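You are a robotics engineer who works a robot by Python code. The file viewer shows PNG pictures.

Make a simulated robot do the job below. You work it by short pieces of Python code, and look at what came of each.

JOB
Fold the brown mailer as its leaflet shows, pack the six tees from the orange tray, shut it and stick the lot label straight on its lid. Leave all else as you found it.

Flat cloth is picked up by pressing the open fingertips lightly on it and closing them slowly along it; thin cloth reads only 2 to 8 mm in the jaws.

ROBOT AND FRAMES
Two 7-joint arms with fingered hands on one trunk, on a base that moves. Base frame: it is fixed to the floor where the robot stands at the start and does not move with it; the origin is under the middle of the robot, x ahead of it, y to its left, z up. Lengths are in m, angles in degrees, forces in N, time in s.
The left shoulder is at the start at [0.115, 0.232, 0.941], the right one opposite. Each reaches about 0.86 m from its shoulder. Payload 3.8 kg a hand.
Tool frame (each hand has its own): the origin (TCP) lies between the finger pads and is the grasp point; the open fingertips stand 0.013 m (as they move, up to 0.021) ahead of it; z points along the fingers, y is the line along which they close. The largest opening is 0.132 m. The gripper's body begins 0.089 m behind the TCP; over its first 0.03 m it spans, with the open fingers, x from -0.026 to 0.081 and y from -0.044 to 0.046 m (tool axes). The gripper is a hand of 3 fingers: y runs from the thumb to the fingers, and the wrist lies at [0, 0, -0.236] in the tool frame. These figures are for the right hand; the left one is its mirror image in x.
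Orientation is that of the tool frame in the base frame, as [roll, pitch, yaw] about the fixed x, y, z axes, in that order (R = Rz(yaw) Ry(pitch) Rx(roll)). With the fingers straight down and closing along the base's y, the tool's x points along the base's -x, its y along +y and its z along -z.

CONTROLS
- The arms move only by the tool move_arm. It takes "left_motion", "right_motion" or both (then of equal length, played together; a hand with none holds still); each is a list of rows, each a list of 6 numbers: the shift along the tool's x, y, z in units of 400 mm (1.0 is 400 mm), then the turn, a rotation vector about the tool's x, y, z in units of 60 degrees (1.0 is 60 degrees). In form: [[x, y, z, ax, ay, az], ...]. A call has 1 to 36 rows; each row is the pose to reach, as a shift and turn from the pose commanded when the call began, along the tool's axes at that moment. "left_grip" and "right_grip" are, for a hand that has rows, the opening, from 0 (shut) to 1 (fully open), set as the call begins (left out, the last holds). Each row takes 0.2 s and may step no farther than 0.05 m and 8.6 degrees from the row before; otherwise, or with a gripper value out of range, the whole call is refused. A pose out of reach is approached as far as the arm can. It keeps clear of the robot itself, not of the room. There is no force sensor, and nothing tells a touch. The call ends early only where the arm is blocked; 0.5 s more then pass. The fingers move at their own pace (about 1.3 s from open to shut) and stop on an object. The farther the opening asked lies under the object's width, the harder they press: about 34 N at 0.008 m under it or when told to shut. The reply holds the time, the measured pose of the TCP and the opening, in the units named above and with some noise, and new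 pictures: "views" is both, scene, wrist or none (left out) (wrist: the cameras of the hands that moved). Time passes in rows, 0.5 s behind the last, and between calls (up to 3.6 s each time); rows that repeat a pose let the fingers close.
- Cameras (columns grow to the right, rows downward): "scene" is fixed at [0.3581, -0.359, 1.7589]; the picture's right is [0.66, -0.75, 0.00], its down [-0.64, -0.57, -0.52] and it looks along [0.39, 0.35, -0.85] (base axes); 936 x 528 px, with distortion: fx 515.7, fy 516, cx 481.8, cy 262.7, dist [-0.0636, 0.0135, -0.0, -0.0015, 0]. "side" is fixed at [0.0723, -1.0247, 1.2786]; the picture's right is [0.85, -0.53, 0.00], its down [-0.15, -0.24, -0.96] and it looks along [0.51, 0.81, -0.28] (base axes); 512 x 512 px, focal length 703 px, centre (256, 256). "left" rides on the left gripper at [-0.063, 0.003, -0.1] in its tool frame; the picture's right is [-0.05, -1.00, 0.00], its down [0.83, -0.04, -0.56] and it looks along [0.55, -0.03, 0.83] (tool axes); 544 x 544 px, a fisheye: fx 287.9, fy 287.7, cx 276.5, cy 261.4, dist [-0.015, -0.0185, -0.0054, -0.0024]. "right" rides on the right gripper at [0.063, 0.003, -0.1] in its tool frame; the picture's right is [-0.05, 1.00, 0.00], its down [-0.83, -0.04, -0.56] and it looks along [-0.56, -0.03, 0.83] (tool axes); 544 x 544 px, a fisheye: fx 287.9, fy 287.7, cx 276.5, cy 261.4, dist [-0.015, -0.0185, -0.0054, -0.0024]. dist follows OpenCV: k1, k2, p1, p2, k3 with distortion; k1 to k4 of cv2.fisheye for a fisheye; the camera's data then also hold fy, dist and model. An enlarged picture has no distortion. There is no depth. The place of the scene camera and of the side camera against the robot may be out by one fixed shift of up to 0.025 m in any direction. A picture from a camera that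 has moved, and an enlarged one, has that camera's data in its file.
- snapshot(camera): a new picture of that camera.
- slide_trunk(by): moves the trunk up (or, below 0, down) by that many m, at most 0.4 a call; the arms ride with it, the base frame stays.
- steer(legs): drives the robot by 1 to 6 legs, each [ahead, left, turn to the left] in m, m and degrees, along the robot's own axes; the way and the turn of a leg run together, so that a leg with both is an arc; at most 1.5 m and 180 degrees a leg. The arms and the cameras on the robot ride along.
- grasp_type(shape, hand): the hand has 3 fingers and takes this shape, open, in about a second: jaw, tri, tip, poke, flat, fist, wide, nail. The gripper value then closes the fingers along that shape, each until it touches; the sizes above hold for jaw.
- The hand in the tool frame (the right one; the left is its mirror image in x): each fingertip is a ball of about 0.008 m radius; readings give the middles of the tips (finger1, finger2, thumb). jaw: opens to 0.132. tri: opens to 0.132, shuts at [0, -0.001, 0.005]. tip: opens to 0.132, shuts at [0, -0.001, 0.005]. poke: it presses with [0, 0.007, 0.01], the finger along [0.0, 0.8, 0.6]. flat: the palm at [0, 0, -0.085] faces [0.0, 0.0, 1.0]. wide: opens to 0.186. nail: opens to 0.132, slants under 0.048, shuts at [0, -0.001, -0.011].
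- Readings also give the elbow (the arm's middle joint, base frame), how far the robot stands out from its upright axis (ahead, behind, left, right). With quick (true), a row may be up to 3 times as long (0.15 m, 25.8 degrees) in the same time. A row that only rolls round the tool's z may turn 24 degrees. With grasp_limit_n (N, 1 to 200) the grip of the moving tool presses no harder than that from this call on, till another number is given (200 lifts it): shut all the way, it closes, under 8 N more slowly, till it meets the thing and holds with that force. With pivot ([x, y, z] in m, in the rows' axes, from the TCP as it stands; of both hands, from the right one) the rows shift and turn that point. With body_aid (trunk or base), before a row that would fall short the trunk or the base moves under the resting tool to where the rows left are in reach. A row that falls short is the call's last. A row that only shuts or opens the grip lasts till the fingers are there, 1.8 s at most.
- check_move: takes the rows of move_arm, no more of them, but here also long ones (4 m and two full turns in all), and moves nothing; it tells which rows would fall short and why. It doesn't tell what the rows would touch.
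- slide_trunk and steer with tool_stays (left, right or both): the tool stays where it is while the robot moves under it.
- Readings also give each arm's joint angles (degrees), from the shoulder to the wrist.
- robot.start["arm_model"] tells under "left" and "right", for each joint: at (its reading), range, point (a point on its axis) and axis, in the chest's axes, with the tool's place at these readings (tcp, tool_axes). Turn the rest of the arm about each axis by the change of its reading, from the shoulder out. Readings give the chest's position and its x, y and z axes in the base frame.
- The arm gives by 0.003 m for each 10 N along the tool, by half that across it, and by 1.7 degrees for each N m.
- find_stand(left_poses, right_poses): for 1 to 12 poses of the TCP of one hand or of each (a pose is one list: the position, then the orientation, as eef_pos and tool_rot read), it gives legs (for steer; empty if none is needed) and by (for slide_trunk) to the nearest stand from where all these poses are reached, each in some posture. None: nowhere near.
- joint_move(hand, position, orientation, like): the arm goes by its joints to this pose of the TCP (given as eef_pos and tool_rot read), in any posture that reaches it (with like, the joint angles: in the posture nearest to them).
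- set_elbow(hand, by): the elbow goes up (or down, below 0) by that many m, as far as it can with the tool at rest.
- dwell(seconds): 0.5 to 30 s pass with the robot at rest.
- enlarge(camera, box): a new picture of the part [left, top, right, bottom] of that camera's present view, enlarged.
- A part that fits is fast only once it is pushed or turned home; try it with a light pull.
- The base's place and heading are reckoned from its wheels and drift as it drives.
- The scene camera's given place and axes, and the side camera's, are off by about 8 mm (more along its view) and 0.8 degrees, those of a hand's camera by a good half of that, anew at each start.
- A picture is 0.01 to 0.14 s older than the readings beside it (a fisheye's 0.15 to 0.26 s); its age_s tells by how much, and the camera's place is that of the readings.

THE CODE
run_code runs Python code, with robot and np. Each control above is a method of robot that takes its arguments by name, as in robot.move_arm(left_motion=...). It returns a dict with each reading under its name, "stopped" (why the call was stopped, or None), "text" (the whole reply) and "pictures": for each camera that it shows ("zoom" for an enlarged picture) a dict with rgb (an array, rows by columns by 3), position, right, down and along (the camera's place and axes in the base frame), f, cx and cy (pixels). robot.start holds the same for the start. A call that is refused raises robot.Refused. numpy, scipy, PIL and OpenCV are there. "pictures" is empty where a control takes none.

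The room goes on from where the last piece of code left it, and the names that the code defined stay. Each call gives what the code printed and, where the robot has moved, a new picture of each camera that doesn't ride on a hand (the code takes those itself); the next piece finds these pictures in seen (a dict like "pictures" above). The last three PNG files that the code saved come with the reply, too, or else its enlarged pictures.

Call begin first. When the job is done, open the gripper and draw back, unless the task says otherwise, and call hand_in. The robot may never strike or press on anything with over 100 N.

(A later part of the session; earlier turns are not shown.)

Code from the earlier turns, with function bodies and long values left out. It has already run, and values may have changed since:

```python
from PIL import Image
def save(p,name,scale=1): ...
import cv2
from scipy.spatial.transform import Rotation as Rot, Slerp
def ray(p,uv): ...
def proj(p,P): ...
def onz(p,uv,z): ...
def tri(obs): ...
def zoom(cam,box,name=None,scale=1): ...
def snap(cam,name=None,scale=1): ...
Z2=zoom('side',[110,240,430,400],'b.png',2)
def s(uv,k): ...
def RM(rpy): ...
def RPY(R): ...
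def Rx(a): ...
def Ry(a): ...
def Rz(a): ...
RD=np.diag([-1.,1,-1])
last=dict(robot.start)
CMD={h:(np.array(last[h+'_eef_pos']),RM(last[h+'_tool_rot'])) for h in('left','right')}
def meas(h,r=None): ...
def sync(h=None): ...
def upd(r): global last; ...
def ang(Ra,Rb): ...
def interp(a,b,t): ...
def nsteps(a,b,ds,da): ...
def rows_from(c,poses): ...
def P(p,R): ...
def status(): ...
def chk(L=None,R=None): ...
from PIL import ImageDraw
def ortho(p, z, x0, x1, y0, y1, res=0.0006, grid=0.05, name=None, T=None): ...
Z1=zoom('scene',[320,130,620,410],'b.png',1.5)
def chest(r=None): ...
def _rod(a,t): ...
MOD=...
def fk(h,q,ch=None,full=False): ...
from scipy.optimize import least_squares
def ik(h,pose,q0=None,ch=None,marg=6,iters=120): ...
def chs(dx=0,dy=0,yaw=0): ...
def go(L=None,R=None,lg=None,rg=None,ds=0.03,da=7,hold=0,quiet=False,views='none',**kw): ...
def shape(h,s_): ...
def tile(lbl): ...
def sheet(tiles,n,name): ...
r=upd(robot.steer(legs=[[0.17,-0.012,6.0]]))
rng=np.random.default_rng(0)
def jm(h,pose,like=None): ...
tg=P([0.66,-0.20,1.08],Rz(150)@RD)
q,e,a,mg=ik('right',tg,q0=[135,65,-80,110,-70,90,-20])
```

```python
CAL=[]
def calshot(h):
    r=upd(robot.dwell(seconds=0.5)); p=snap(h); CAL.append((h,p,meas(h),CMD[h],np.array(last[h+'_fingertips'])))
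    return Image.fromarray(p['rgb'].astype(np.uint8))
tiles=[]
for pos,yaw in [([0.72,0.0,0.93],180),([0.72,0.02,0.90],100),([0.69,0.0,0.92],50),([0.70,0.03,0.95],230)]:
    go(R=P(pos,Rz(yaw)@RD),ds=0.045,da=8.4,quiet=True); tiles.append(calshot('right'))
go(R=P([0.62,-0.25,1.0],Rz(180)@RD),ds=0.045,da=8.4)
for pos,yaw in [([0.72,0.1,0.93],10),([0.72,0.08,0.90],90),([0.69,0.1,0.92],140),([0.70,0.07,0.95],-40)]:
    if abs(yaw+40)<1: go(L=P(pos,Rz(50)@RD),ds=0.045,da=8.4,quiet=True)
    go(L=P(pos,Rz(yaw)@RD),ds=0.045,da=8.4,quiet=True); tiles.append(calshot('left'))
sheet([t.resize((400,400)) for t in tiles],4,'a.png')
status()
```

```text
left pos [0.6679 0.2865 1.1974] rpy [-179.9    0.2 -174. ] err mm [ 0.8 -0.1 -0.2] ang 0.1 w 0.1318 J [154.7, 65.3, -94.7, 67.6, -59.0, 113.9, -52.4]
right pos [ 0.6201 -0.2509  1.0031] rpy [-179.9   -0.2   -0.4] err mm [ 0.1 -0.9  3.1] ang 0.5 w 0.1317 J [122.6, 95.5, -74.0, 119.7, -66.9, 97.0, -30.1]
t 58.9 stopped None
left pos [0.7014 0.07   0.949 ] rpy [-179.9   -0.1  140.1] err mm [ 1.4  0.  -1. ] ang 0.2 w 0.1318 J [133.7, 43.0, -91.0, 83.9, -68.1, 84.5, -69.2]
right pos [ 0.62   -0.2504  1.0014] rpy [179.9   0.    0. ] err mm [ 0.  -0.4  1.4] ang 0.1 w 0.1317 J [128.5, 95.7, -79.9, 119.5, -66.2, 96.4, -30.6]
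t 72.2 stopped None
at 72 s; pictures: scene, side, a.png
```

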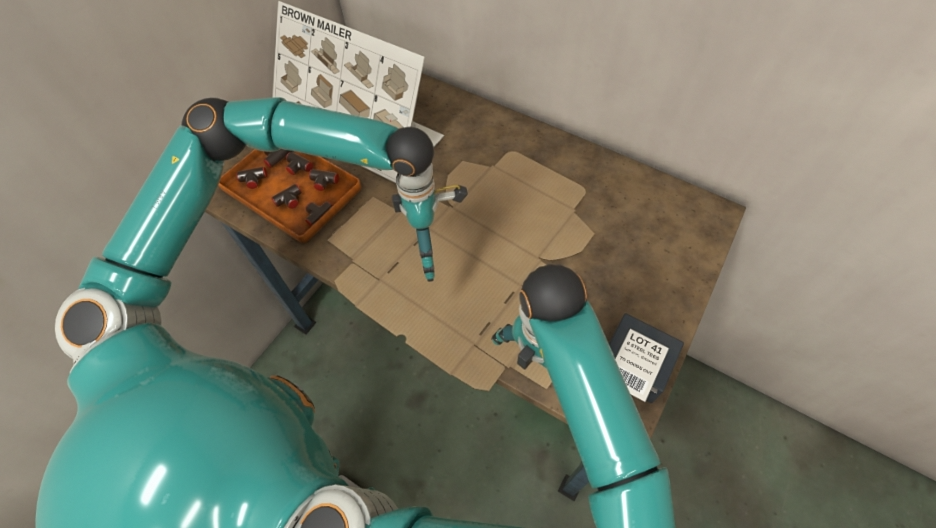

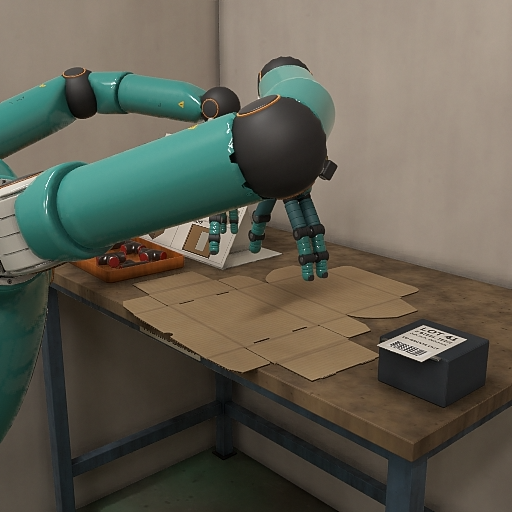

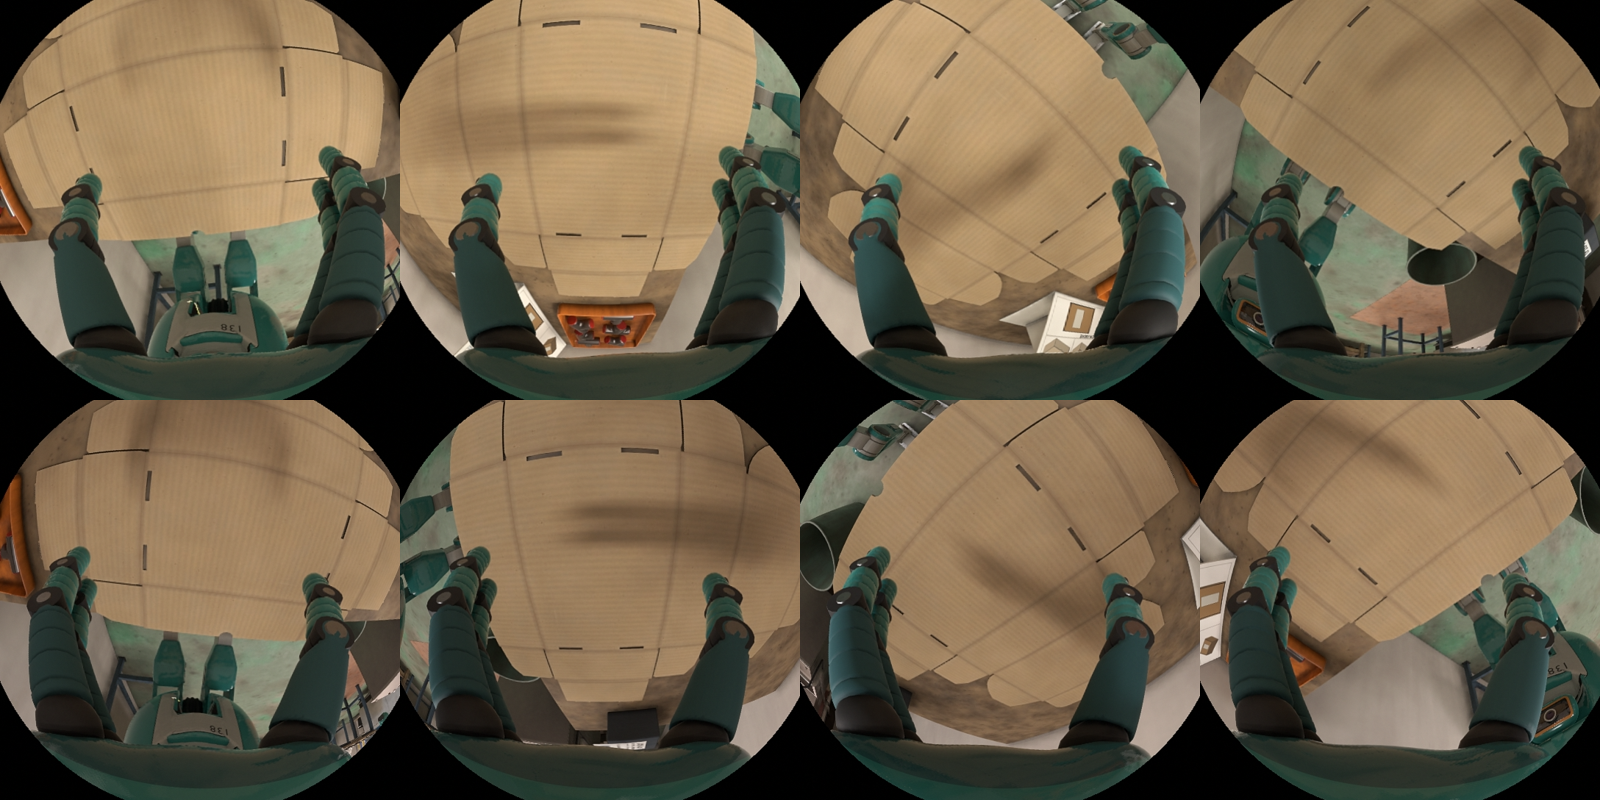

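```python
SL0=np.array([[0.685,-0.083,0.803],[0.772,-0.075,0.803],[0.662,0.162,0.803],[0.749,0.170,0.803]])
def find_slot(p,X,z=0.803,rad=0.025):
    res=0.0004
    I=np.array(ortho(p,z,X[0]-rad-0.012,X[0]+rad+0.012,X[1]-rad,X[1]+rad,res=res,grid=0)).astype(float)
    g=I[...,0]; bg=np.median(g); m=(g<bg*0.68).astype(np.uint8)
    n,lab,st,cen=cv2.connectedComponentsWithStats(m)
    best=None
    for i in range(1,n):
        L=st[i,3]*res; Wd=st[i,2]*res
        if 0.027<L<0.040 and Wd<0.012 and st[i,0]>0 and st[i,1]>0 and st[i,0]+st[i,2]<m.shape[1] and st[i,1]+st[i,3]<m.shape[0]:
            best=i
    if best is None: return None
    cx,cy=cen[best]
    Xw=np.array([X[0]+rad+0.012-cy*res,X[1]+rad-cx*res,z])
    return Xw
OBS=[]
for k,(h,p,m,c,ft) in enumerate(CAL):
    for j,X in enumerate(SL0):
        Xw=find_slot(p,X)
        if Xw is not None: OBS.append((k,j,proj(p,Xw)[0])); print(k,h,j,Xw)
def tool_cam(p,m):
    Rc=np.array([p['right'],p['down'],p['along']]).T
    return m[1].T@(np.array(p['position'])-m[0]), m[1].T@Rc
for h,p,m,c,ft in CAL: print(h,tool_cam(p,m)[0],tool_cam(p,m)[1][:,2])
```

```text
0 right 0 [ 0.6881 -0.0929  0.803 ]
0 right 1 [ 0.775 -0.085  0.803]
0 right 3 [0.753  0.1607 0.803 ]
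1 right 0 [ 0.6834 -0.0916  0.803 ]
1 right 1 [ 0.7699 -0.084   0.803 ]
1 right 2 [0.6617 0.1539 0.803 ]
1 right 3 [0.7495 0.1619 0.803 ]
2 right 0 [ 0.683  -0.0887  0.803 ]
2 right 1 [ 0.7703 -0.0814  0.803 ]
2 right 2 [0.6616 0.1562 0.803 ]
2 right 3 [0.7488 0.1649 0.803 ]
3 right 0 [ 0.6899 -0.0912  0.803 ]
3 right 1 [ 0.777  -0.0827  0.803 ]
3 right 2 [0.6679 0.1545 0.803 ]
3 right 3 [0.7549 0.1619 0.803 ]
4 left 1 [ 0.7742 -0.0808  0.803 ]
4 left 2 [0.6674 0.1573 0.803 ]
4 left 3 [0.7538 0.1643 0.803 ]
5 left 0 [ 0.6814 -0.0895  0.803 ]
5 left 1 [ 0.7683 -0.0825  0.803 ]
5 left 2 [0.6611 0.155  0.803 ]
5 left 3 [0.7477 0.1624 0.803 ]
6 left 1 [ 0.77   -0.0851  0.803 ]
6 left 2 [0.6625 0.1527 0.803 ]
6 left 3 [0.7498 0.1602 0.803 ]
7 left 0 [ 0.6887 -0.088   0.803 ]
7 left 2 [0.6685 0.1562 0.803 ]
7 left 3 [0.7544 0.1633 0.803 ]
right [ 0.0619  0.0033 -0.0995] [-0.5546 -0.0294  0.8316]
right [ 0.0603  0.0027 -0.0999] [-0.5541 -0.0283  0.832 ]
right [ 0.0622  0.0039 -0.0999] [-0.5565 -0.0302  0.8303]
right [ 0.0641  0.0022 -0.1005] [-0.555  -0.0261  0.8315]
left [-0.0642  0.0027 -0.1012] [ 0.5549 -0.0297  0.8314]
left [-0.0612  0.0037 -0.1004] [ 0.5525 -0.0298  0.8329]
left [-0.0621  0.0027 -0.1024] [ 0.5548 -0.029   0.8314]
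left [-0.0612  0.0032 -0.1019] [ 0.5544 -0.0273  0.8318]
at 72 s; pictures: none, as the robot has not moved
```

```python
CORR={c:np.zeros(6) for c in('left','right','scene','side')}
def corr(p,c,x=None):
    x=CORR[c] if x is None else x
    Rc=np.array([p['right'],p['down'],p['along']]).T
    q=dict(p); q['position']=np.array(p['position'])+Rc@x[:3]
    R2=Rc@Rot.from_rotvec(x[3:]).as_matrix(); q['right'],q['down'],q['along']=R2.T
    return q
def resid(x):
    cs={'right':x[:6],'left':x[6:12]}; S=np.c_[x[12:20].reshape(4,2),np.full(4,x[20])]
    per=x[21:].reshape(-1,6)
    r=[]
    for k,j,uv in OBS:
        h,p=CAL[k][:2]; r+=list((proj(corr(p,h,cs[h]+per[k]),S[j])[0]-uv)/0.5)
    for h in cs: r+=list(cs[h][:3]/0.004)+list(cs[h][3:]/np.radians(0.5))
    r+=list((per[:,:3]/0.0008).ravel())+list((per[:,3:]/np.radians(0.1)).ravel())
    return np.array(r)
x0=np.r_[np.zeros(12),SL0[:,:2].ravel(),0.803,np.zeros(6*len(CAL))]
so=least_squares(resid,x0,x_scale=0.001); x=so.x
cov=np.linalg.inv(so.jac.T@so.jac)
print(x[:6],x[6:12],x[12:21],np.sqrt(np.diag(cov))[:21],np.std(so.fun))
CORR['right']=x[:6].copy(); CORR['left']=x[6:12].copy()
SL=np.c_[x[12:20].reshape(4,2),np.full(4,x[20])]
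print(np.linalg.norm(SL[0]-SL[2]),np.linalg.norm(SL[0]-SL[1]))
print(x[21:].reshape(-1,6)*1000)
```

```text
[-0.0036  0.0026  0.002   0.0046  0.0015  0.0048] [ 0.004   0.0019  0.0009  0.0011 -0.003  -0.0031] [ 0.6863 -0.0887  0.7722 -0.0814  0.6657  0.1538  0.7517  0.1611  0.805 ] [0.0011 0.0019 0.0024 0.0039 0.0044 0.0047 0.0012 0.0019 0.0024 0.004  0.0047 0.0048 0.0008 0.0013 0.001  0.0012 0.0007 0.001  0.0008 0.0011 0.0034] 0.343763162711351
0.24334335555460337 0.08626372499960569
[[ 0.0151  0.1176  0.2835 -0.2292 -0.1512  0.5486]
 [-0.0398 -0.0383 -0.4581  0.3567  0.5623 -0.9743]
 [-0.1265  0.0495 -0.0226  0.093   0.0737 -0.1835]
 [ 0.0067 -0.0233  0.2792 -0.038  -0.4231  0.8   ]
 [-0.5256  0.6444  0.3906 -0.8057 -0.5438 -0.7284]
 [ 0.7753 -0.2854 -0.3983  0.3205  0.6665  0.3575]
 [-0.1237 -0.1472  0.4279  0.232  -0.15    0.0382]
 [ 0.0359 -0.1355 -0.3831  0.2977 -0.0911  0.2087]]
at 72 s; pictures: none, as the robot has not moved
```

```python
def fitfixed(c,obs):
    def rs(x):
        r=[]
        for p,X,uv,sg in obs:
            q=corr(p,c,x); o,d=ray(q,uv); v=X-o
            r+=list((v-d*(v@d))/sg)
        return np.r_[r,x[:3]/0.015,x[3:]/np.radians(0.8)]
    so=least_squares(rs,np.zeros(6),x_scale=0.001); print(c,so.x,np.round(so.fun[:-6],1)); CORR[c]=so.x
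FOBS={'scene':[],'side':[]}
for c,p,uvs in(('scene',Z1,[(495,372),(541,314),(324,258),(372,208)]),('side',Z2,[s(u,2) for u in [(484,578),(605,541),(245,454),(360,426)]])):
    for j,uv in enumerate(uvs):
        X=onz(p,uv,0.8); Xw=find_slot(p,X,z=0.8) if c=='scene' else None
        if Xw is not None: uv=proj(p,Xw)[0]
        FOBS[c].append((p,SL[j],uv,0.0007))
    fitfixed(c,FOBS[c])
ZT=0.805
def setbox(c,yaw):
    global BC,BY,BR
    BC=np.array(c,float); BY=yaw; BR=Rz(yaw)
d=(SL[2]+SL[3]-SL[0]-SL[1]); setbox(SL.mean(0),np.degrees(np.arctan2(-d[0],d[1]))); print(BC,BY)
def B(u,v=None,w=None):
    a=np.array(u if v is None else [u,v,w],float); return a@BR.T+BC
def iB(X): return (np.array(X)-BC)@BR
ortho(corr(Z1,'scene'),0,-0.19,0.42,-0.32,0.32,res=0.0005,grid=0.02,name='a.png',T=B)
```

```text
scene [ 0.0055  0.0023  0.0028 -0.0004  0.0063  0.0128] [ 0.  -0.   0.  -0.2 -0.  -0.1  0.2  0.1  0.1  0.  -0.  -0. ]
side [ 0.0098 -0.0056 -0.0057 -0.0006  0.0053  0.0003] [-0.2  0.2  0.2  0.3 -0.3 -0.1  0.2 -0.   0.1 -0.3  0.1 -0.2]
[0.719  0.0362 0.805 ] 4.847315588874803
at 72 s; pictures: a.png
```

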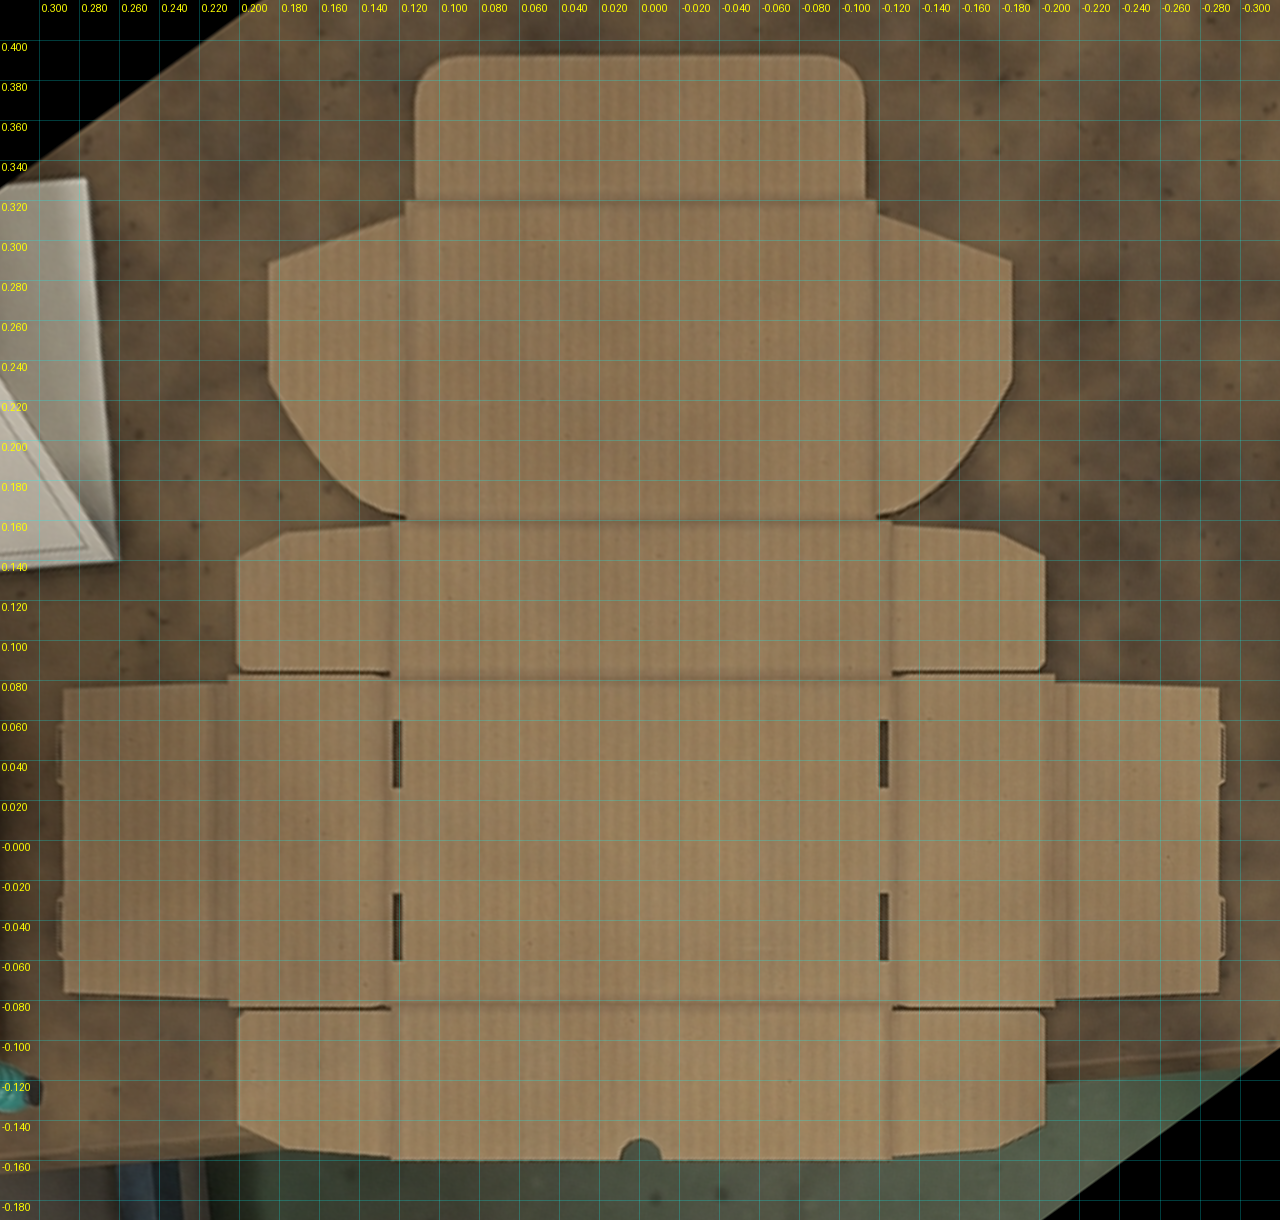

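```python
def HT(pt,axis,deg):
    R=Rot.from_rotvec(np.array(axis,float)*np.radians(deg)).as_matrix(); T=np.eye(4); T[:3,:3]=R; pt=np.array(pt,float); T[:3,3]=pt-R@pt; return T
WH=-0.0015
def panels():
    Pn={}
    Pn['base']=(None,None,None,[(-.081,-.128),(.081,-.128),(.081,.128),(-.081,.128)])
    Pn['F']=('base',(-.081,0,WH),(0,1,0),[(-.081,-.125),(-.16,-.125),(-.16,-.01),(-.15,0),(-.16,.01),(-.16,.125),(-.081,.125)])
    Pn['K']=('base',(.081,0,WH),(0,-1,0),[(.081,-.125),(.16,-.125),(.16,.125),(.081,.125)])
    Pn['lid']=('K',(.16,0,WH),(0,-1,0),[(.16,-.117),(.32,-.117),(.32,.117),(.16,.117)])
    Pn['tuck']=('lid',(.32,0,WH),(0,-1,0),[(.32,-.1125),(.373,-.1125),(.387,-.107),(.393,-.093),(.393,.093),(.387,.107),(.373,.1125),(.32,.1125)])
    for n,g in(('L',1),('R',-1)):
        ear=[(.085,.125),(.085,.2),(.088,.202),(.142,.202),(.154,.178),(.158,.125)]
        Pn['eF'+n]=('F',(0,g*.125,WH),(g,0,0),[(-u,g*v) for u,v in ear])
        Pn['eK'+n]=('K',(0,g*.125,WH),(g,0,0),[(u,g*v) for u,v in ear])
        Pn['S'+n]=('base',(0,g*.128,WH),(g,0,0),[(u,g*v) for u,v in[(-.083,.128),(.083,.128),(.083,.207),(-.083,.207)]])
        Pn['T'+n]=('S'+n,(0,g*.207,WH),(g,0,0),[(u,g*v) for u,v in[(-.079,.207),(.079,.207),(.079,.2135),(-.079,.2135)]])
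        Pn['I'+n]=('T'+n,(0,g*.2135,WH),(g,0,0),[(u,g*v) for u,v in[(-.079,.2135),(.079,.2135),(.076,.289),(.059,.289),(.057,.292),(.03,.292),(.028,.289),(-.028,.289),(-.03,.292),(-.057,.292),(-.059,.289),(-.076,.289)]])
        Pn['D'+n]=('lid',(0,g*.117,WH),(g,0,0),[(u,g*v) for u,v in[(.162,.117),(.165,.132),(.175,.147),(.2,.167),(.23,.186),(.289,.186),(.313,.117)]])
    return Pn
PN=panels()
A={k:0. for k in PN}
def ptf(n,a=None):
    a=a or A
    par,pt,ax,_=PN[n]
    if par is None: return np.eye(4)
    return ptf(par,a)@HT(pt,ax,a[n])
def pp(n,u,v,w=0,a=None,**ov):
    a=dict(a or A); a.update(ov); return (ptf(n,a)@np.array([u,v,w,1.]))[:3]
def overlay(p,c,name=None,scale=1,a=None,only=None,pts=None,crop=None):
    q=corr(p,c); I=Image.fromarray(p['rgb'].astype(np.uint8)); I=I.resize((int(I.width*scale),int(I.height*scale)),Image.LANCZOS); d=ImageDraw.Draw(I,'RGBA')
    for n in PN:
        if only is not None and n not in only: continue
        poly=PN[n][3]; X=np.array([pp(n,u,v,0,a) for u,v in poly+poly[:1]])
        X=np.vstack([np.linspace(X[i],X[i+1],8) for i in range(len(X)-1)])
        uv=(proj(q,B(X))+.5)*scale-.5; d.line([tuple(t) for t in uv],fill=(0,255,255,150),width=1)
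    if pts is not None:
        for t in (proj(q,pts)+.5)*scale-.5: d.ellipse([t[0]-3,t[1]-3,t[0]+3,t[1]+3],outline=(255,0,255,255))
    if crop: I=I.crop(crop)
    if name: I.save(name)
    return I
def BP(u,v,w,R): return P(B(u,v,w),BR@R)
def tips(h):
    p,R=meas(h); return np.array(last[h+'_fingertips'])@R.T+p
def avg(h,n=1):
    return meas(h)[0]
go(L=BP(0,0.03,0.035,RD),lg=0.65,ds=0.03,hold=2)
for w in np.arange(0.020,0.0055,-0.002):
    go(L=BP(0,0.03,w,RD),quiet=True,hold=1)
    ft=np.array(last['left_fingertips'])
    print('%.3f'%w,np.round((meas('left')[0]-CMD['left'][0])*1000,1),ft[:,1],ft[:,2],tips('left')[:,2])
    if (meas('left')[0]-CMD['left'][0])[2]>0.0025: break
```

```text
left pos [0.7182 0.0648 0.8418] rpy [ 179.9    0.  -174.9] err mm [ 1.8 -1.3  1.8] ang 0.3 w 0.0851 J [127.7, 37.8, -100.1, 81.3, -71.4, 72.0, -25.3]
right pos [ 0.62   -0.2504  1.0015] rpy [179.9   0.    0. ] err mm [ 0.  -0.4  1.5] ang 0.1 w 0.1317 J [128.7, 95.7, -79.7, 119.4, -66.1, 96.6, -30.6]
t 74.2 stopped None
0.020 [ 1.  -1.7  0.7] [ 0.0493  0.0502 -0.0524] [0.0054 0.0052 0.0039] [0.8203 0.8205 0.8218]
0.018 [ 1.4 -0.8  1.9] [ 0.0493  0.0502 -0.0524] [0.0054 0.0052 0.0039] [0.8195 0.8197 0.821 ]
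0.016 [ 1.2 -0.7  1. ] [ 0.0493  0.0502 -0.0524] [0.0054 0.0052 0.0039] [0.8166 0.8168 0.8181]
0.014 [ 1.4 -0.7  0.5] [ 0.0493  0.0502 -0.0524] [0.0054 0.0052 0.0039] [0.8141 0.8143 0.8156]
0.012 [-1.1 -1.1  1.2] [ 0.0493  0.0502 -0.0524] [0.0054 0.0052 0.0039] [0.8128 0.813  0.8143]
0.010 [ 0.1 -0.8  2. ] [ 0.0514  0.0507 -0.0524] [0.0053 0.0055 0.0039] [0.8117 0.8115 0.8131]
0.008 [ 0.1 -1.3  3.5] [ 0.0514  0.0507 -0.0524] [0.0053 0.0055 0.0039] [0.8116 0.8113 0.8122]
at 78 s; pictures: scene, side
```

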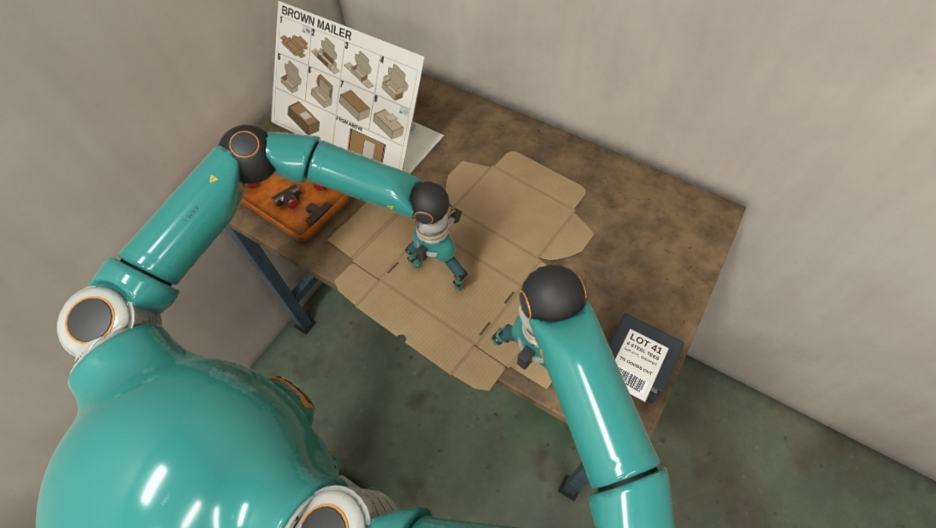

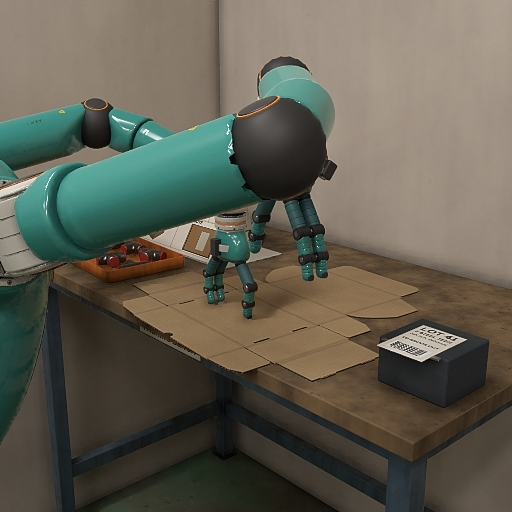

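```python
setbox([0.719,0.0362,0.8035],4.85)
def ori(az,tilt,roll): return Rz(az)@Ry(-(90-tilt))@RD@Rz(roll)
def TP(X,R,off):  # pose whose tool point 'off' lies at box point X
    Rw=BR@R; return P(B(np.array(X,float))-Rw@np.array(off,float),Rw)
def iks(h,poses,ch=None,q0=None,show=True):
    q=q0; out=[]
    for ps in poses:
        q,e,a,mg=ik(h,ps,q0=q,ch=ch); out.append((q,e,a,mg))
        if show: print(np.round(q),'e%.3f a%.1f m%d'%(e,a,mg),'elb',np.round(fk(h,q,ch,True)[2][3],2))
    return out
for az in (0,30,55):
  for tilt in (30,45):
    print(az,tilt); iks('right',[TP([-0.145,-0.10,-0.025],ori(az,tilt,180),[0,0,0.003])])
```

```text
0 30
[ 135.    2. -145.  143. -144.  102.  100.] e0.002 a0.4 m0 elb [ 0.55 -0.04  1.13]
0 45
[ 135.   25. -134.  143. -146.   86.   76.] e0.016 a2.4 m0 elb [ 0.59 -0.15  1.17]
30 30
[   1.   -0.   -6.  143. -158.   63. -115.] e0.023 a1.2 m0 elb [ 0.15 -0.25  0.77]
30 45
[  20.   16.  -11.  143. -163.   91.  -88.] e0.031 a4.1 m0 elb [ 0.27 -0.31  0.75]
55 30
[  12.   45.   -9.  139. -126.   48. -105.] e0.000 a0.0 m3 elb [ 0.27 -0.46  0.83]
55 45
[  28.   56.  -18.  142. -131.   64.  -83.] e0.000 a0.0 m0 elb [ 0.36 -0.48  0.87]
at 78 s; pictures: none, as the robot has not moved
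```

```python
go(L=BP(0,0.03,0.05,RD),quiet=True)
CH_mid=chest()
r=upd(robot.slide_trunk(by=0.10,tool_stays='both')); print(r['text']); upd(robot.dwell(seconds=1)); status()
for az in (0,20,40):
  for tilt in (30,45):
    print(az,tilt); iks('right',[TP([-0.145,-0.10,-0.025],ori(az,tilt,180),[0,0,0.003])])
```

```text
clock: 81.1
left_eef_pos: [0.7154, 0.0654, 0.8545]
left_tool_rot: [179.9, -0.1, -175.0]
left_width: 0.0853
left_shape: jaw
left_fingertips: [[-0.012, 0.0514, 0.0053], [0.0119, 0.0507, 0.0055], [-0.0002, -0.0524, 0.0039]]
left_joint angles: [101.5, 21.0, -104.6, 58.3, -68.9, 65.9, -38.8]
left_elbow: [0.506, 0.2443, 1.2032]
right_eef_pos: [0.62, -0.2495, 1.0016]
right_tool_rot: [179.8, 0.1, 0.0]
right_width: 0.1317
right_shape: jaw
right_fingertips: [[0.0126, 0.0741, 0.0047], [-0.0119, 0.0737, 0.0055], [-0.0003, -0.0761, 0.004]]
right_joint angles: [104.0, 82.9, -93.2, 113.4, -75.8, 78.3, -34.8]
right_elbow: [0.4309, -0.4753, 1.2921]
trunk travel left (down, up): [-0.479, 0.002]
robot x, y, heading: [0.1756, -0.0062, 6.0]
stands out: [0.63, 0.28, 0.304, 0.571]
chest position: [0.165, -0.0055, 1.1796]
chest axes: [[0.9837, 0.1049, -0.146], [-0.106, 0.9944, 0.0], [0.1451, 0.0155, 0.9893]]
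left pos [0.7158 0.064  0.8538] rpy [ 179.9    0.  -175.1] err mm [-0.7 -2.1  0.3] ang 0.1 w 0.0853 J [101.5, 21.1, -104.6, 58.5, -68.9, 65.8, -38.6]
right pos [ 0.6189 -0.2497  1.0028] rpy [179.9   0.    0. ] err mm [-1.1  0.3  2.8] ang 0.1 w 0.1317 J [104.1, 83.0, -93.2, 113.4, -75.8, 78.3, -34.7]
t 82.1 stopped None
0 30
[  99.    7. -146.  120. -160.   97.   83.] e0.000 a0.1 m0 elb [ 0.53 -0.12  1.15]
0 45
[  94.   29. -130.  125. -163.   83.   58.] e0.000 a0.1 m0 elb [ 0.56 -0.24  1.16]
20 30
[ -18.  -15.   -7.  123. -163.   45. -127.] e0.000 a0.4 m0 elb [ 0.1  -0.17  0.88]
20 45
[   6.   31.  -28.  127. -163.   68.  -66.] e0.023 a8.3 m0 elb [ 0.25 -0.39  0.89]
40 30
[  -6.   21.  -16.  120. -143.   43. -114.] e0.000 a0.0 m19 elb [ 0.17 -0.36  0.88]
40 45
[   7.   32.  -26.  124. -153.   60.  -88.] e0.000 a0.0 m9 elb [ 0.25 -0.4   0.9 ]
at 82 s; pictures: scene, side
```

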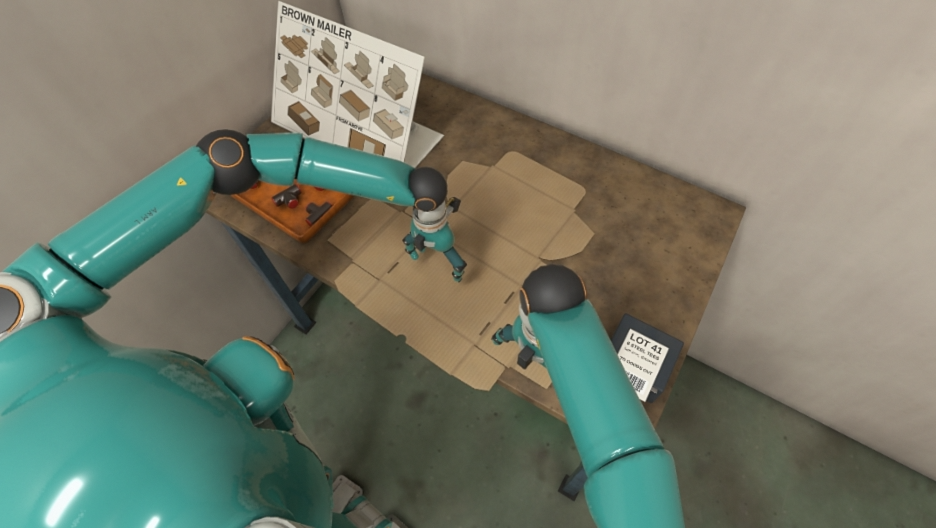

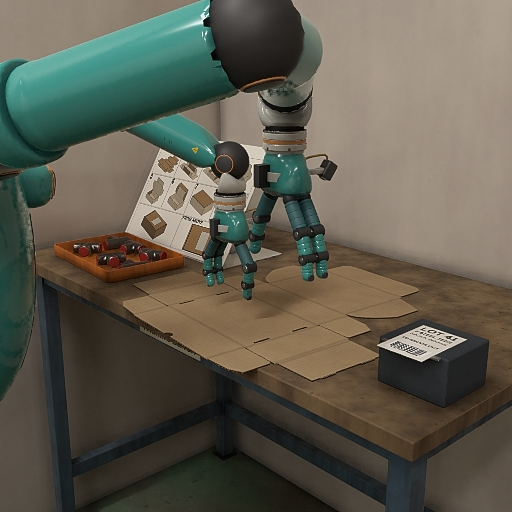

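```python
FT=np.array([0,0.031,-0.011])   # finger pair tip centre, nail .35
def hookF(th,r,tilt,v=-0.095,gap=0.0095):
    t=np.radians(th); X=np.array([-0.081,v,WH])+r*np.array([-np.cos(t),0,np.sin(t)])-gap*np.array([np.sin(t),0,np.cos(t)])
    return TP(X,Ry(-tilt)@Rz(90)@RD,FT)
path=[hookF(0,0.11,30,gap=-0.06),hookF(0,0.11,30,gap=0.015),hookF(0,0.066,30,gap=0.015),hookF(45,0.066,25),hookF(90,0.066,10),hookF(125,0.066,0)]
iks('right',path)
chk(R=path)
```

```text
[  86.   49.  -95.  135. -139.   84.  114.] e0.000 a0.0 m8 elb [ 0.53 -0.35  1.17]
[  75.   45.  -97.  127. -151.   82.  112.] e0.000 a0.0 m12 elb [ 0.52 -0.35  1.11]
[  76.   46.  -94.  120. -147.   76.  106.] e0.000 a0.0 m15 elb [ 0.52 -0.35  1.11]
[  84.   50.  -91.  120. -131.   74.  100.] e0.000 a0.0 m22 elb [ 0.53 -0.36  1.16]
[  90.   48.  -90.  101. -102.   69.   77.] e0.000 a0.0 m42 elb [ 0.54 -0.34  1.19]
[ 90.  40. -90.  79. -87.  72.  58.] e0.000 a0.0 m42 elb [ 0.55 -0.3   1.18]
every row is in reach
right fingertips at the last pose, as now bent (base frame): [[0.634, -0.078, 0.849], [0.632, -0.054, 0.849], [0.782, -0.054, 0.85]]
at 82 s; pictures: scene, side
```

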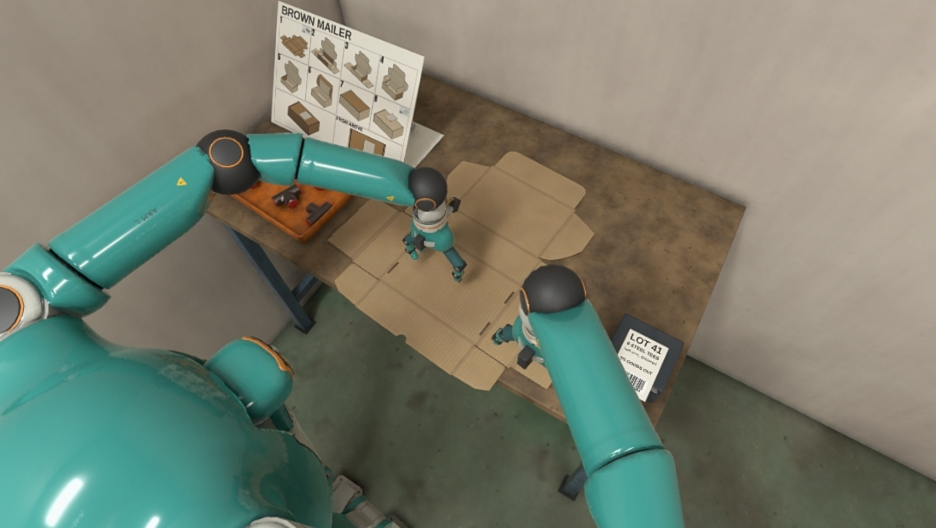

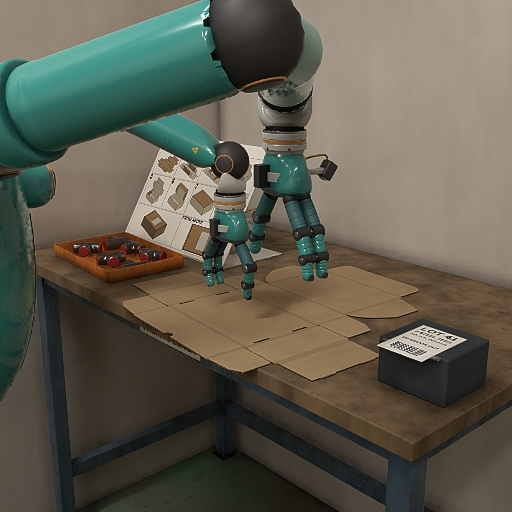

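```python
shape('right','nail')
go(R=path[0],rg=0.35,L=BP(0,0.05,0.03,RD),ds=0.04,da=8)
go(L=BP(0,0.05,0.009,RD),ds=0.01,hold=1,quiet=True)
go(R=path[1],ds=0.02,hold=1)
print(iB(tips('right')))
def look(name='a.png',cams=('right',),zs=None,zc=None,ov=True,sz=700):
    T=[]
    global LK; LK={}
    for c in cams:
        p=snap(c); LK[c]=p; T.append(overlay(p,c,scale=sz/544,only=None if ov else []))
    if zs is not None:
        p=zoom('side',zs); LK['side']=p; T.append(overlay(p,'side',scale=sz/512,only=None if ov else []))
    if zc is not None:
        p=zoom('scene',zc); LK['scene']=p; T.append(overlay(p,'scene',scale=sz/528,only=None if ov else []))
    S=Image.new('RGB',(sum(t.width for t in T),max(t.height for t in T))); x=0
    for t in T: S.paste(t,(x,0)); x+=t.width
    S.save(name)
look(zs=[120,220,320,420])
```

```text
right nail 0.1317 [[0.0126, 0.0741, 0.0047], [-0.0119, 0.0737, 0.0055], [-0.0003, -0.0761, 0.004]]
left pos [0.7144 0.0848 0.8352] rpy [ 179.9    0.  -175. ] err mm [-0.4 -1.2  1.7] ang 0.2 w 0.0853 J [98.1, 21.9, -105.5, 58.0, -69.9, 63.9, -40.4]
right pos [ 0.5681 -0.0712  0.8723] rpy [-149.8    0.   -85. ] err mm [-0.8  0.7  4.3] ang 0.2 w 0.0438 J [83.2, 49.0, -93.0, 134.6, -139.1, 84.9, 112.3]
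t 85.8 stopped None
left pos [0.715  0.0838 0.8168] rpy [ 179.6    0.  -174.9] err mm [ 0.2 -2.2  4.3] ang 0.5 w 0.0846 J [96.6, 20.2, -106.0, 55.7, -70.6, 63.2, -40.8]
right pos [ 0.5669 -0.0723  0.796 ] rpy [-149.9   -0.1  -85. ] err mm [-2.  -0.4  3. ] ang 0.2 w 0.0438 J [75.4, 44.8, -98.5, 126.7, -150.1, 80.8, 112.9]
t 88.1 stopped None
[[-0.1931 -0.107  -0.0136]
 [-0.1924 -0.0833 -0.0134]
 [-0.139  -0.0945  0.0188]]
at 88 s; pictures: scene, side, a.png
```

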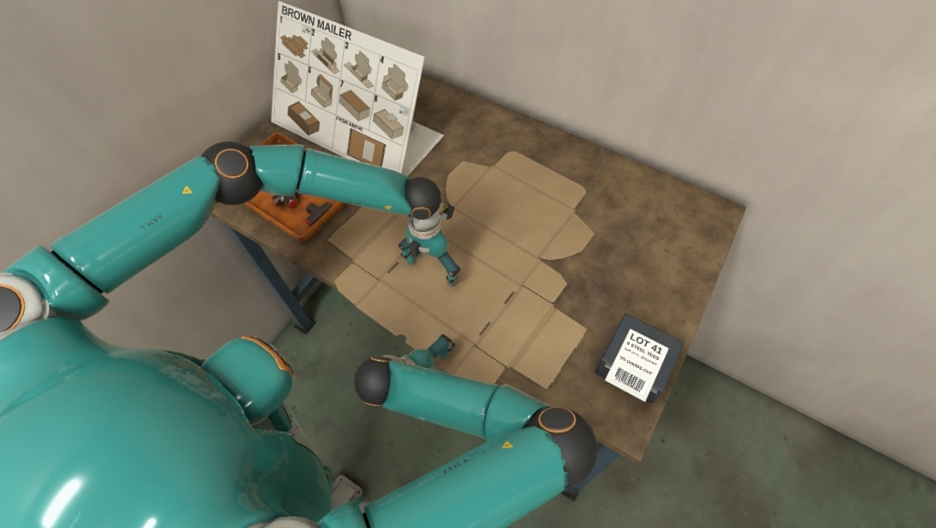

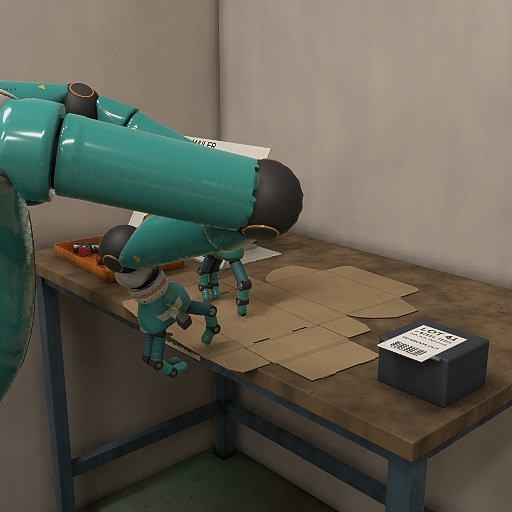

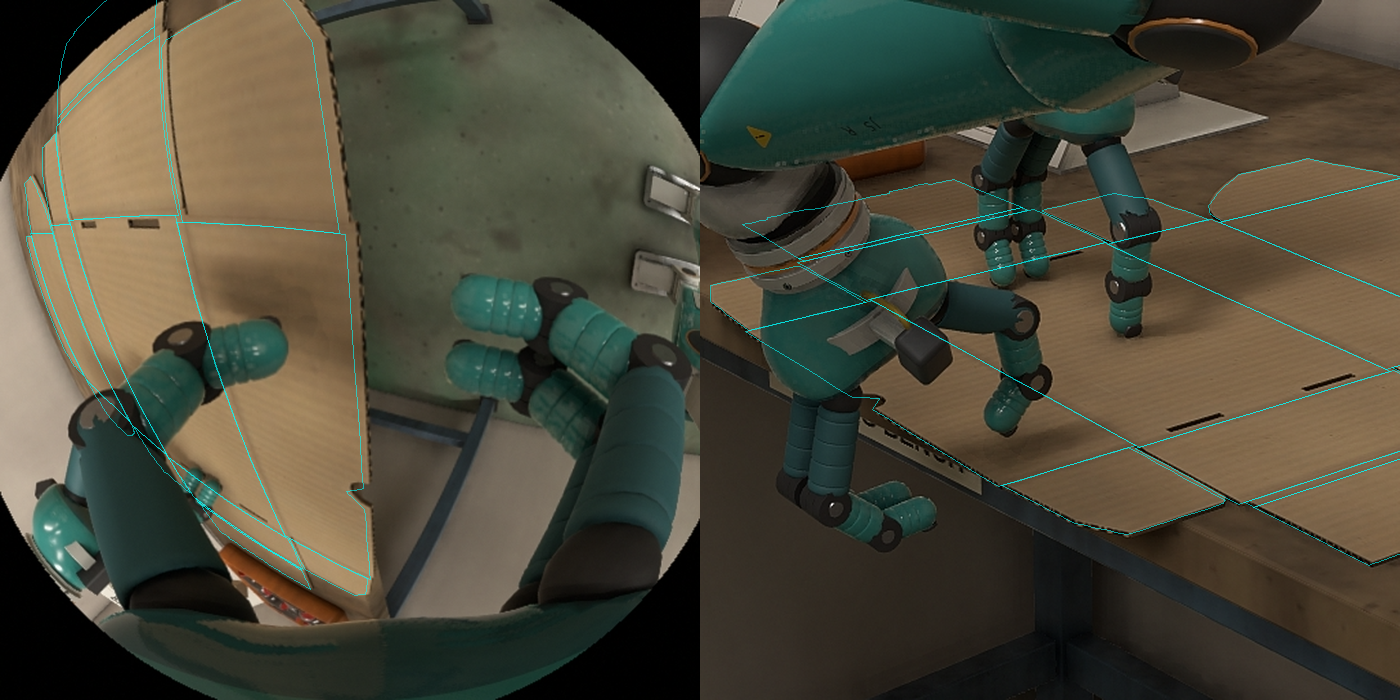

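```python
def resync(hs=('left','right'),n=4,show=False):
    M={h:[] for h in hs}
    for i in range(n):
        upd(robot.dwell(seconds=0.5))
        for h in hs: M[h].append(meas(h))
    for h in hs:
        ps=np.array([m[0] for m in M[h]]); R=Rot.from_matrix(np.array([m[1] for m in M[h]])).mean().as_matrix()
        if show: print(h,np.round((ps-CMD[h][0])*1000,1))
        print('resync',h,np.round((ps.mean(0)-CMD[h][0])*1000,1),'%.2f'%ang(R,CMD[h][1]))
        CMD[h]=(ps.mean(0),R)
resync(('right',),8,True)
```

```text
right [[-0.8 -0.7  4. ]
 [-0.8 -0.7  3.9]
 [-0.7 -0.7  4.1]
 [-0.6 -0.7  4.1]
 [-0.7 -0.7  4.3]
 [-0.7 -0.7  4.1]
 [-0.7 -0.6  4.1]
 [-0.8 -0.5  4.2]]
resync right [-0.8 -0.7  4.1] 0.18
at 92 s; pictures: scene, side
```

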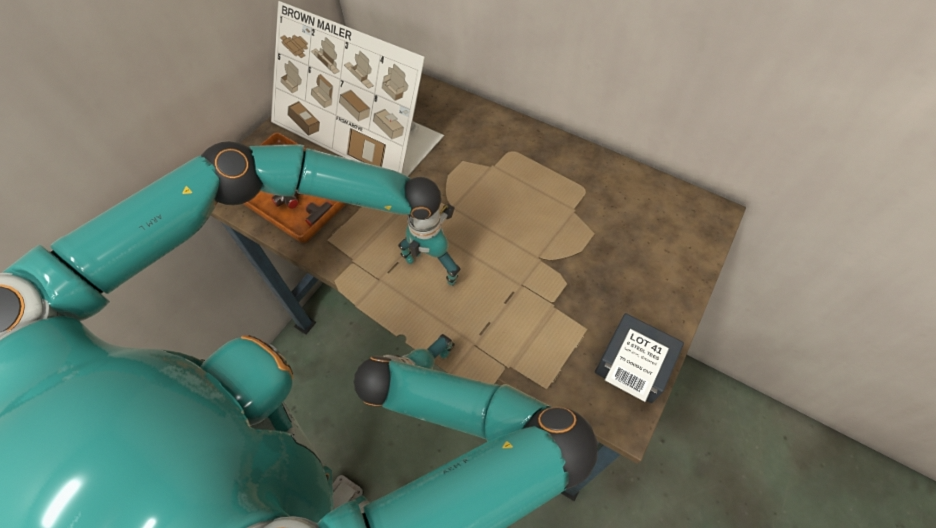

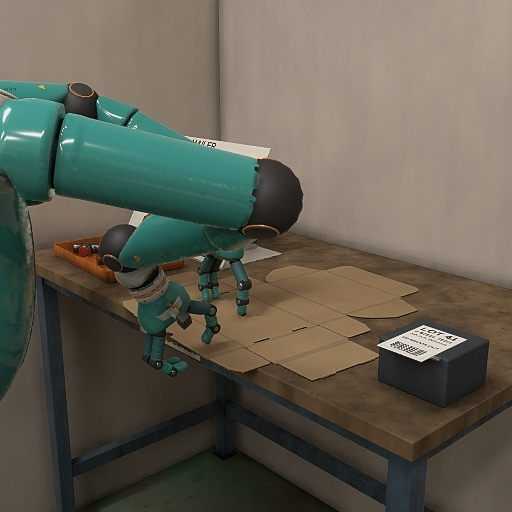

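```python
go(R=[hookF(0,0.11,30,gap=0.015),hookF(0,0.067,30,gap=0.015)],ds=0.012,hold=1)
print(iB(tips('right')))
def tl(th): return np.interp(th,[0,30,90,125],[30,30,10,0])
go(R=[hookF(t,0.066,tl(t)) for t in range(0,51,5)],ds=0.012,hold=1)
A['F']=50
look(zs=[120,220,320,420])
```

```text
left pos [0.7152 0.0841 0.817 ] rpy [ 179.5    0.  -175. ] err mm [ 0.4 -1.9  4.5] ang 0.5 w 0.0854 J [96.6, 20.1, -105.9, 55.5, -70.6, 63.4, -40.9]
right pos [ 0.6112 -0.0688  0.7938] rpy [-149.9    0.   -85.1] err mm [-0.6 -0.6  0.8] ang 0.1 w 0.0438 J [77.3, 45.2, -97.6, 119.1, -146.8, 74.2, 108.0]
t 93.9 stopped None
[[-0.1487 -0.1072 -0.0159]
 [-0.1479 -0.0835 -0.0156]
 [-0.0946 -0.0949  0.0166]]
left pos [0.7162 0.0829 0.82  ] rpy [-179.8    0.1 -174.6] err mm [ 1.4 -3.1  7.5] ang 0.6 w 0.0859 J [96.7, 20.6, -105.6, 55.8, -70.3, 63.2, -41.0]
right pos [ 0.6288 -0.067   0.846 ] rpy [-156.6    0.2  -85.3] err mm [-0.7 -0.3 -2.6] ang 0.3 w 0.0447 J [84.6, 49.2, -92.5, 118.1, -128.5, 71.6, 98.5]
t 96.5 stopped None
at 96 s; pictures: scene, side, a.png
```

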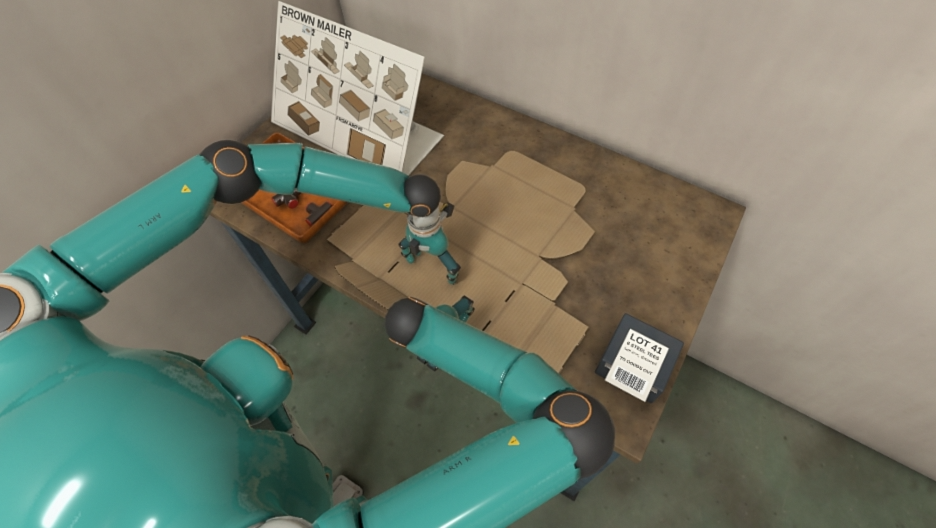

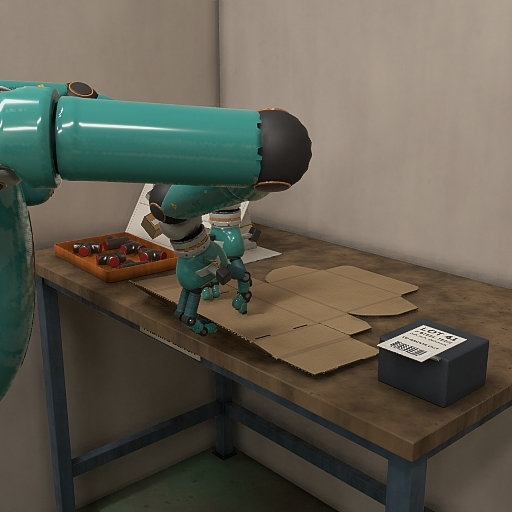

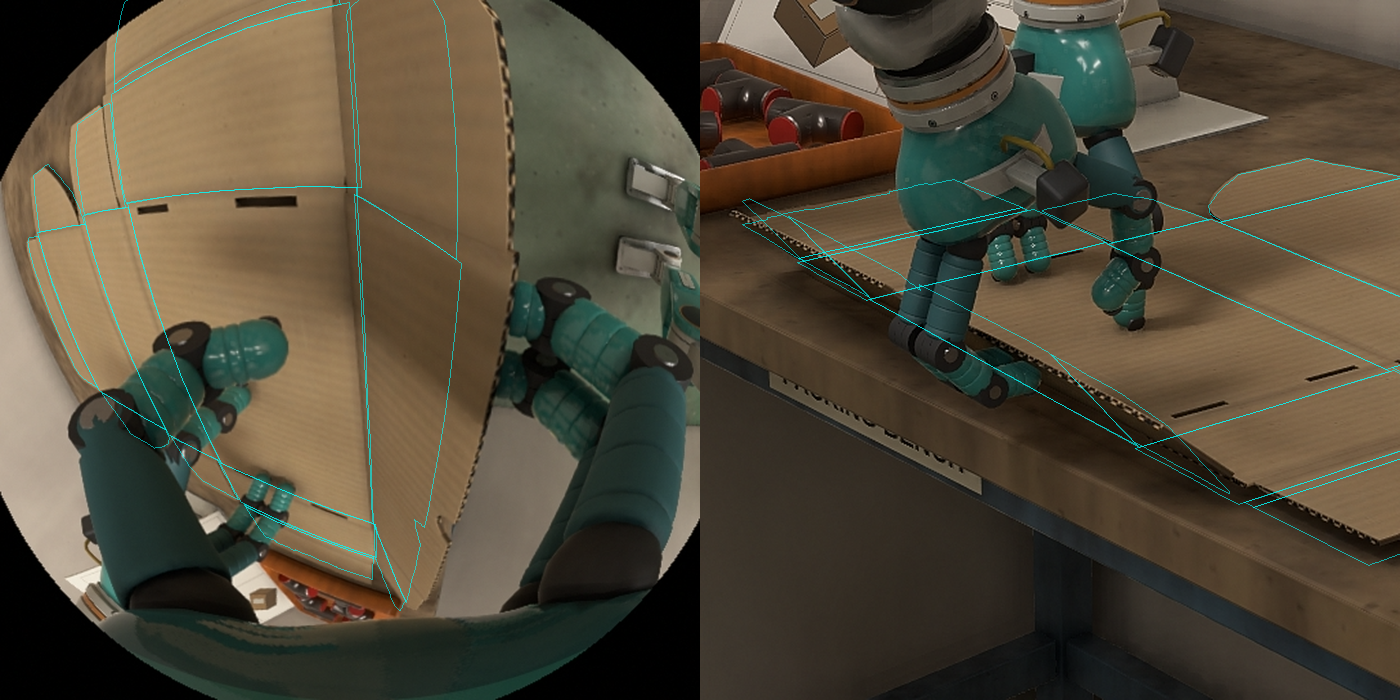

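```python
go(L=BP(0,0.05,0.007,RD),quiet=True)
go(R=[hookF(t,np.interp(t,[50,70],[0.066,0.062]),tl(t)) for t in range(55,96,5)],ds=0.012,hold=1)
A['F']=95
look(zs=[120,220,320,420])
```

```text
left pos [0.7173 0.0836 0.8163] rpy [ 179.6    0.1 -175.1] err mm [ 2.5 -2.4  5.8] ang 0.4 w 0.0863 J [96.6, 20.1, -105.9, 55.3, -70.7, 63.3, -41.1]
right pos [ 0.675  -0.062   0.8569] rpy [-171.4   -0.1  -84.9] err mm [ 0.5  0.9 -1.4] ang 0.3 w 0.0445 J [88.1, 46.0, -88.6, 96.6, -101.2, 69.2, 73.0]
t 99.5 stopped None
at 100 s; pictures: scene, side, a.png
```

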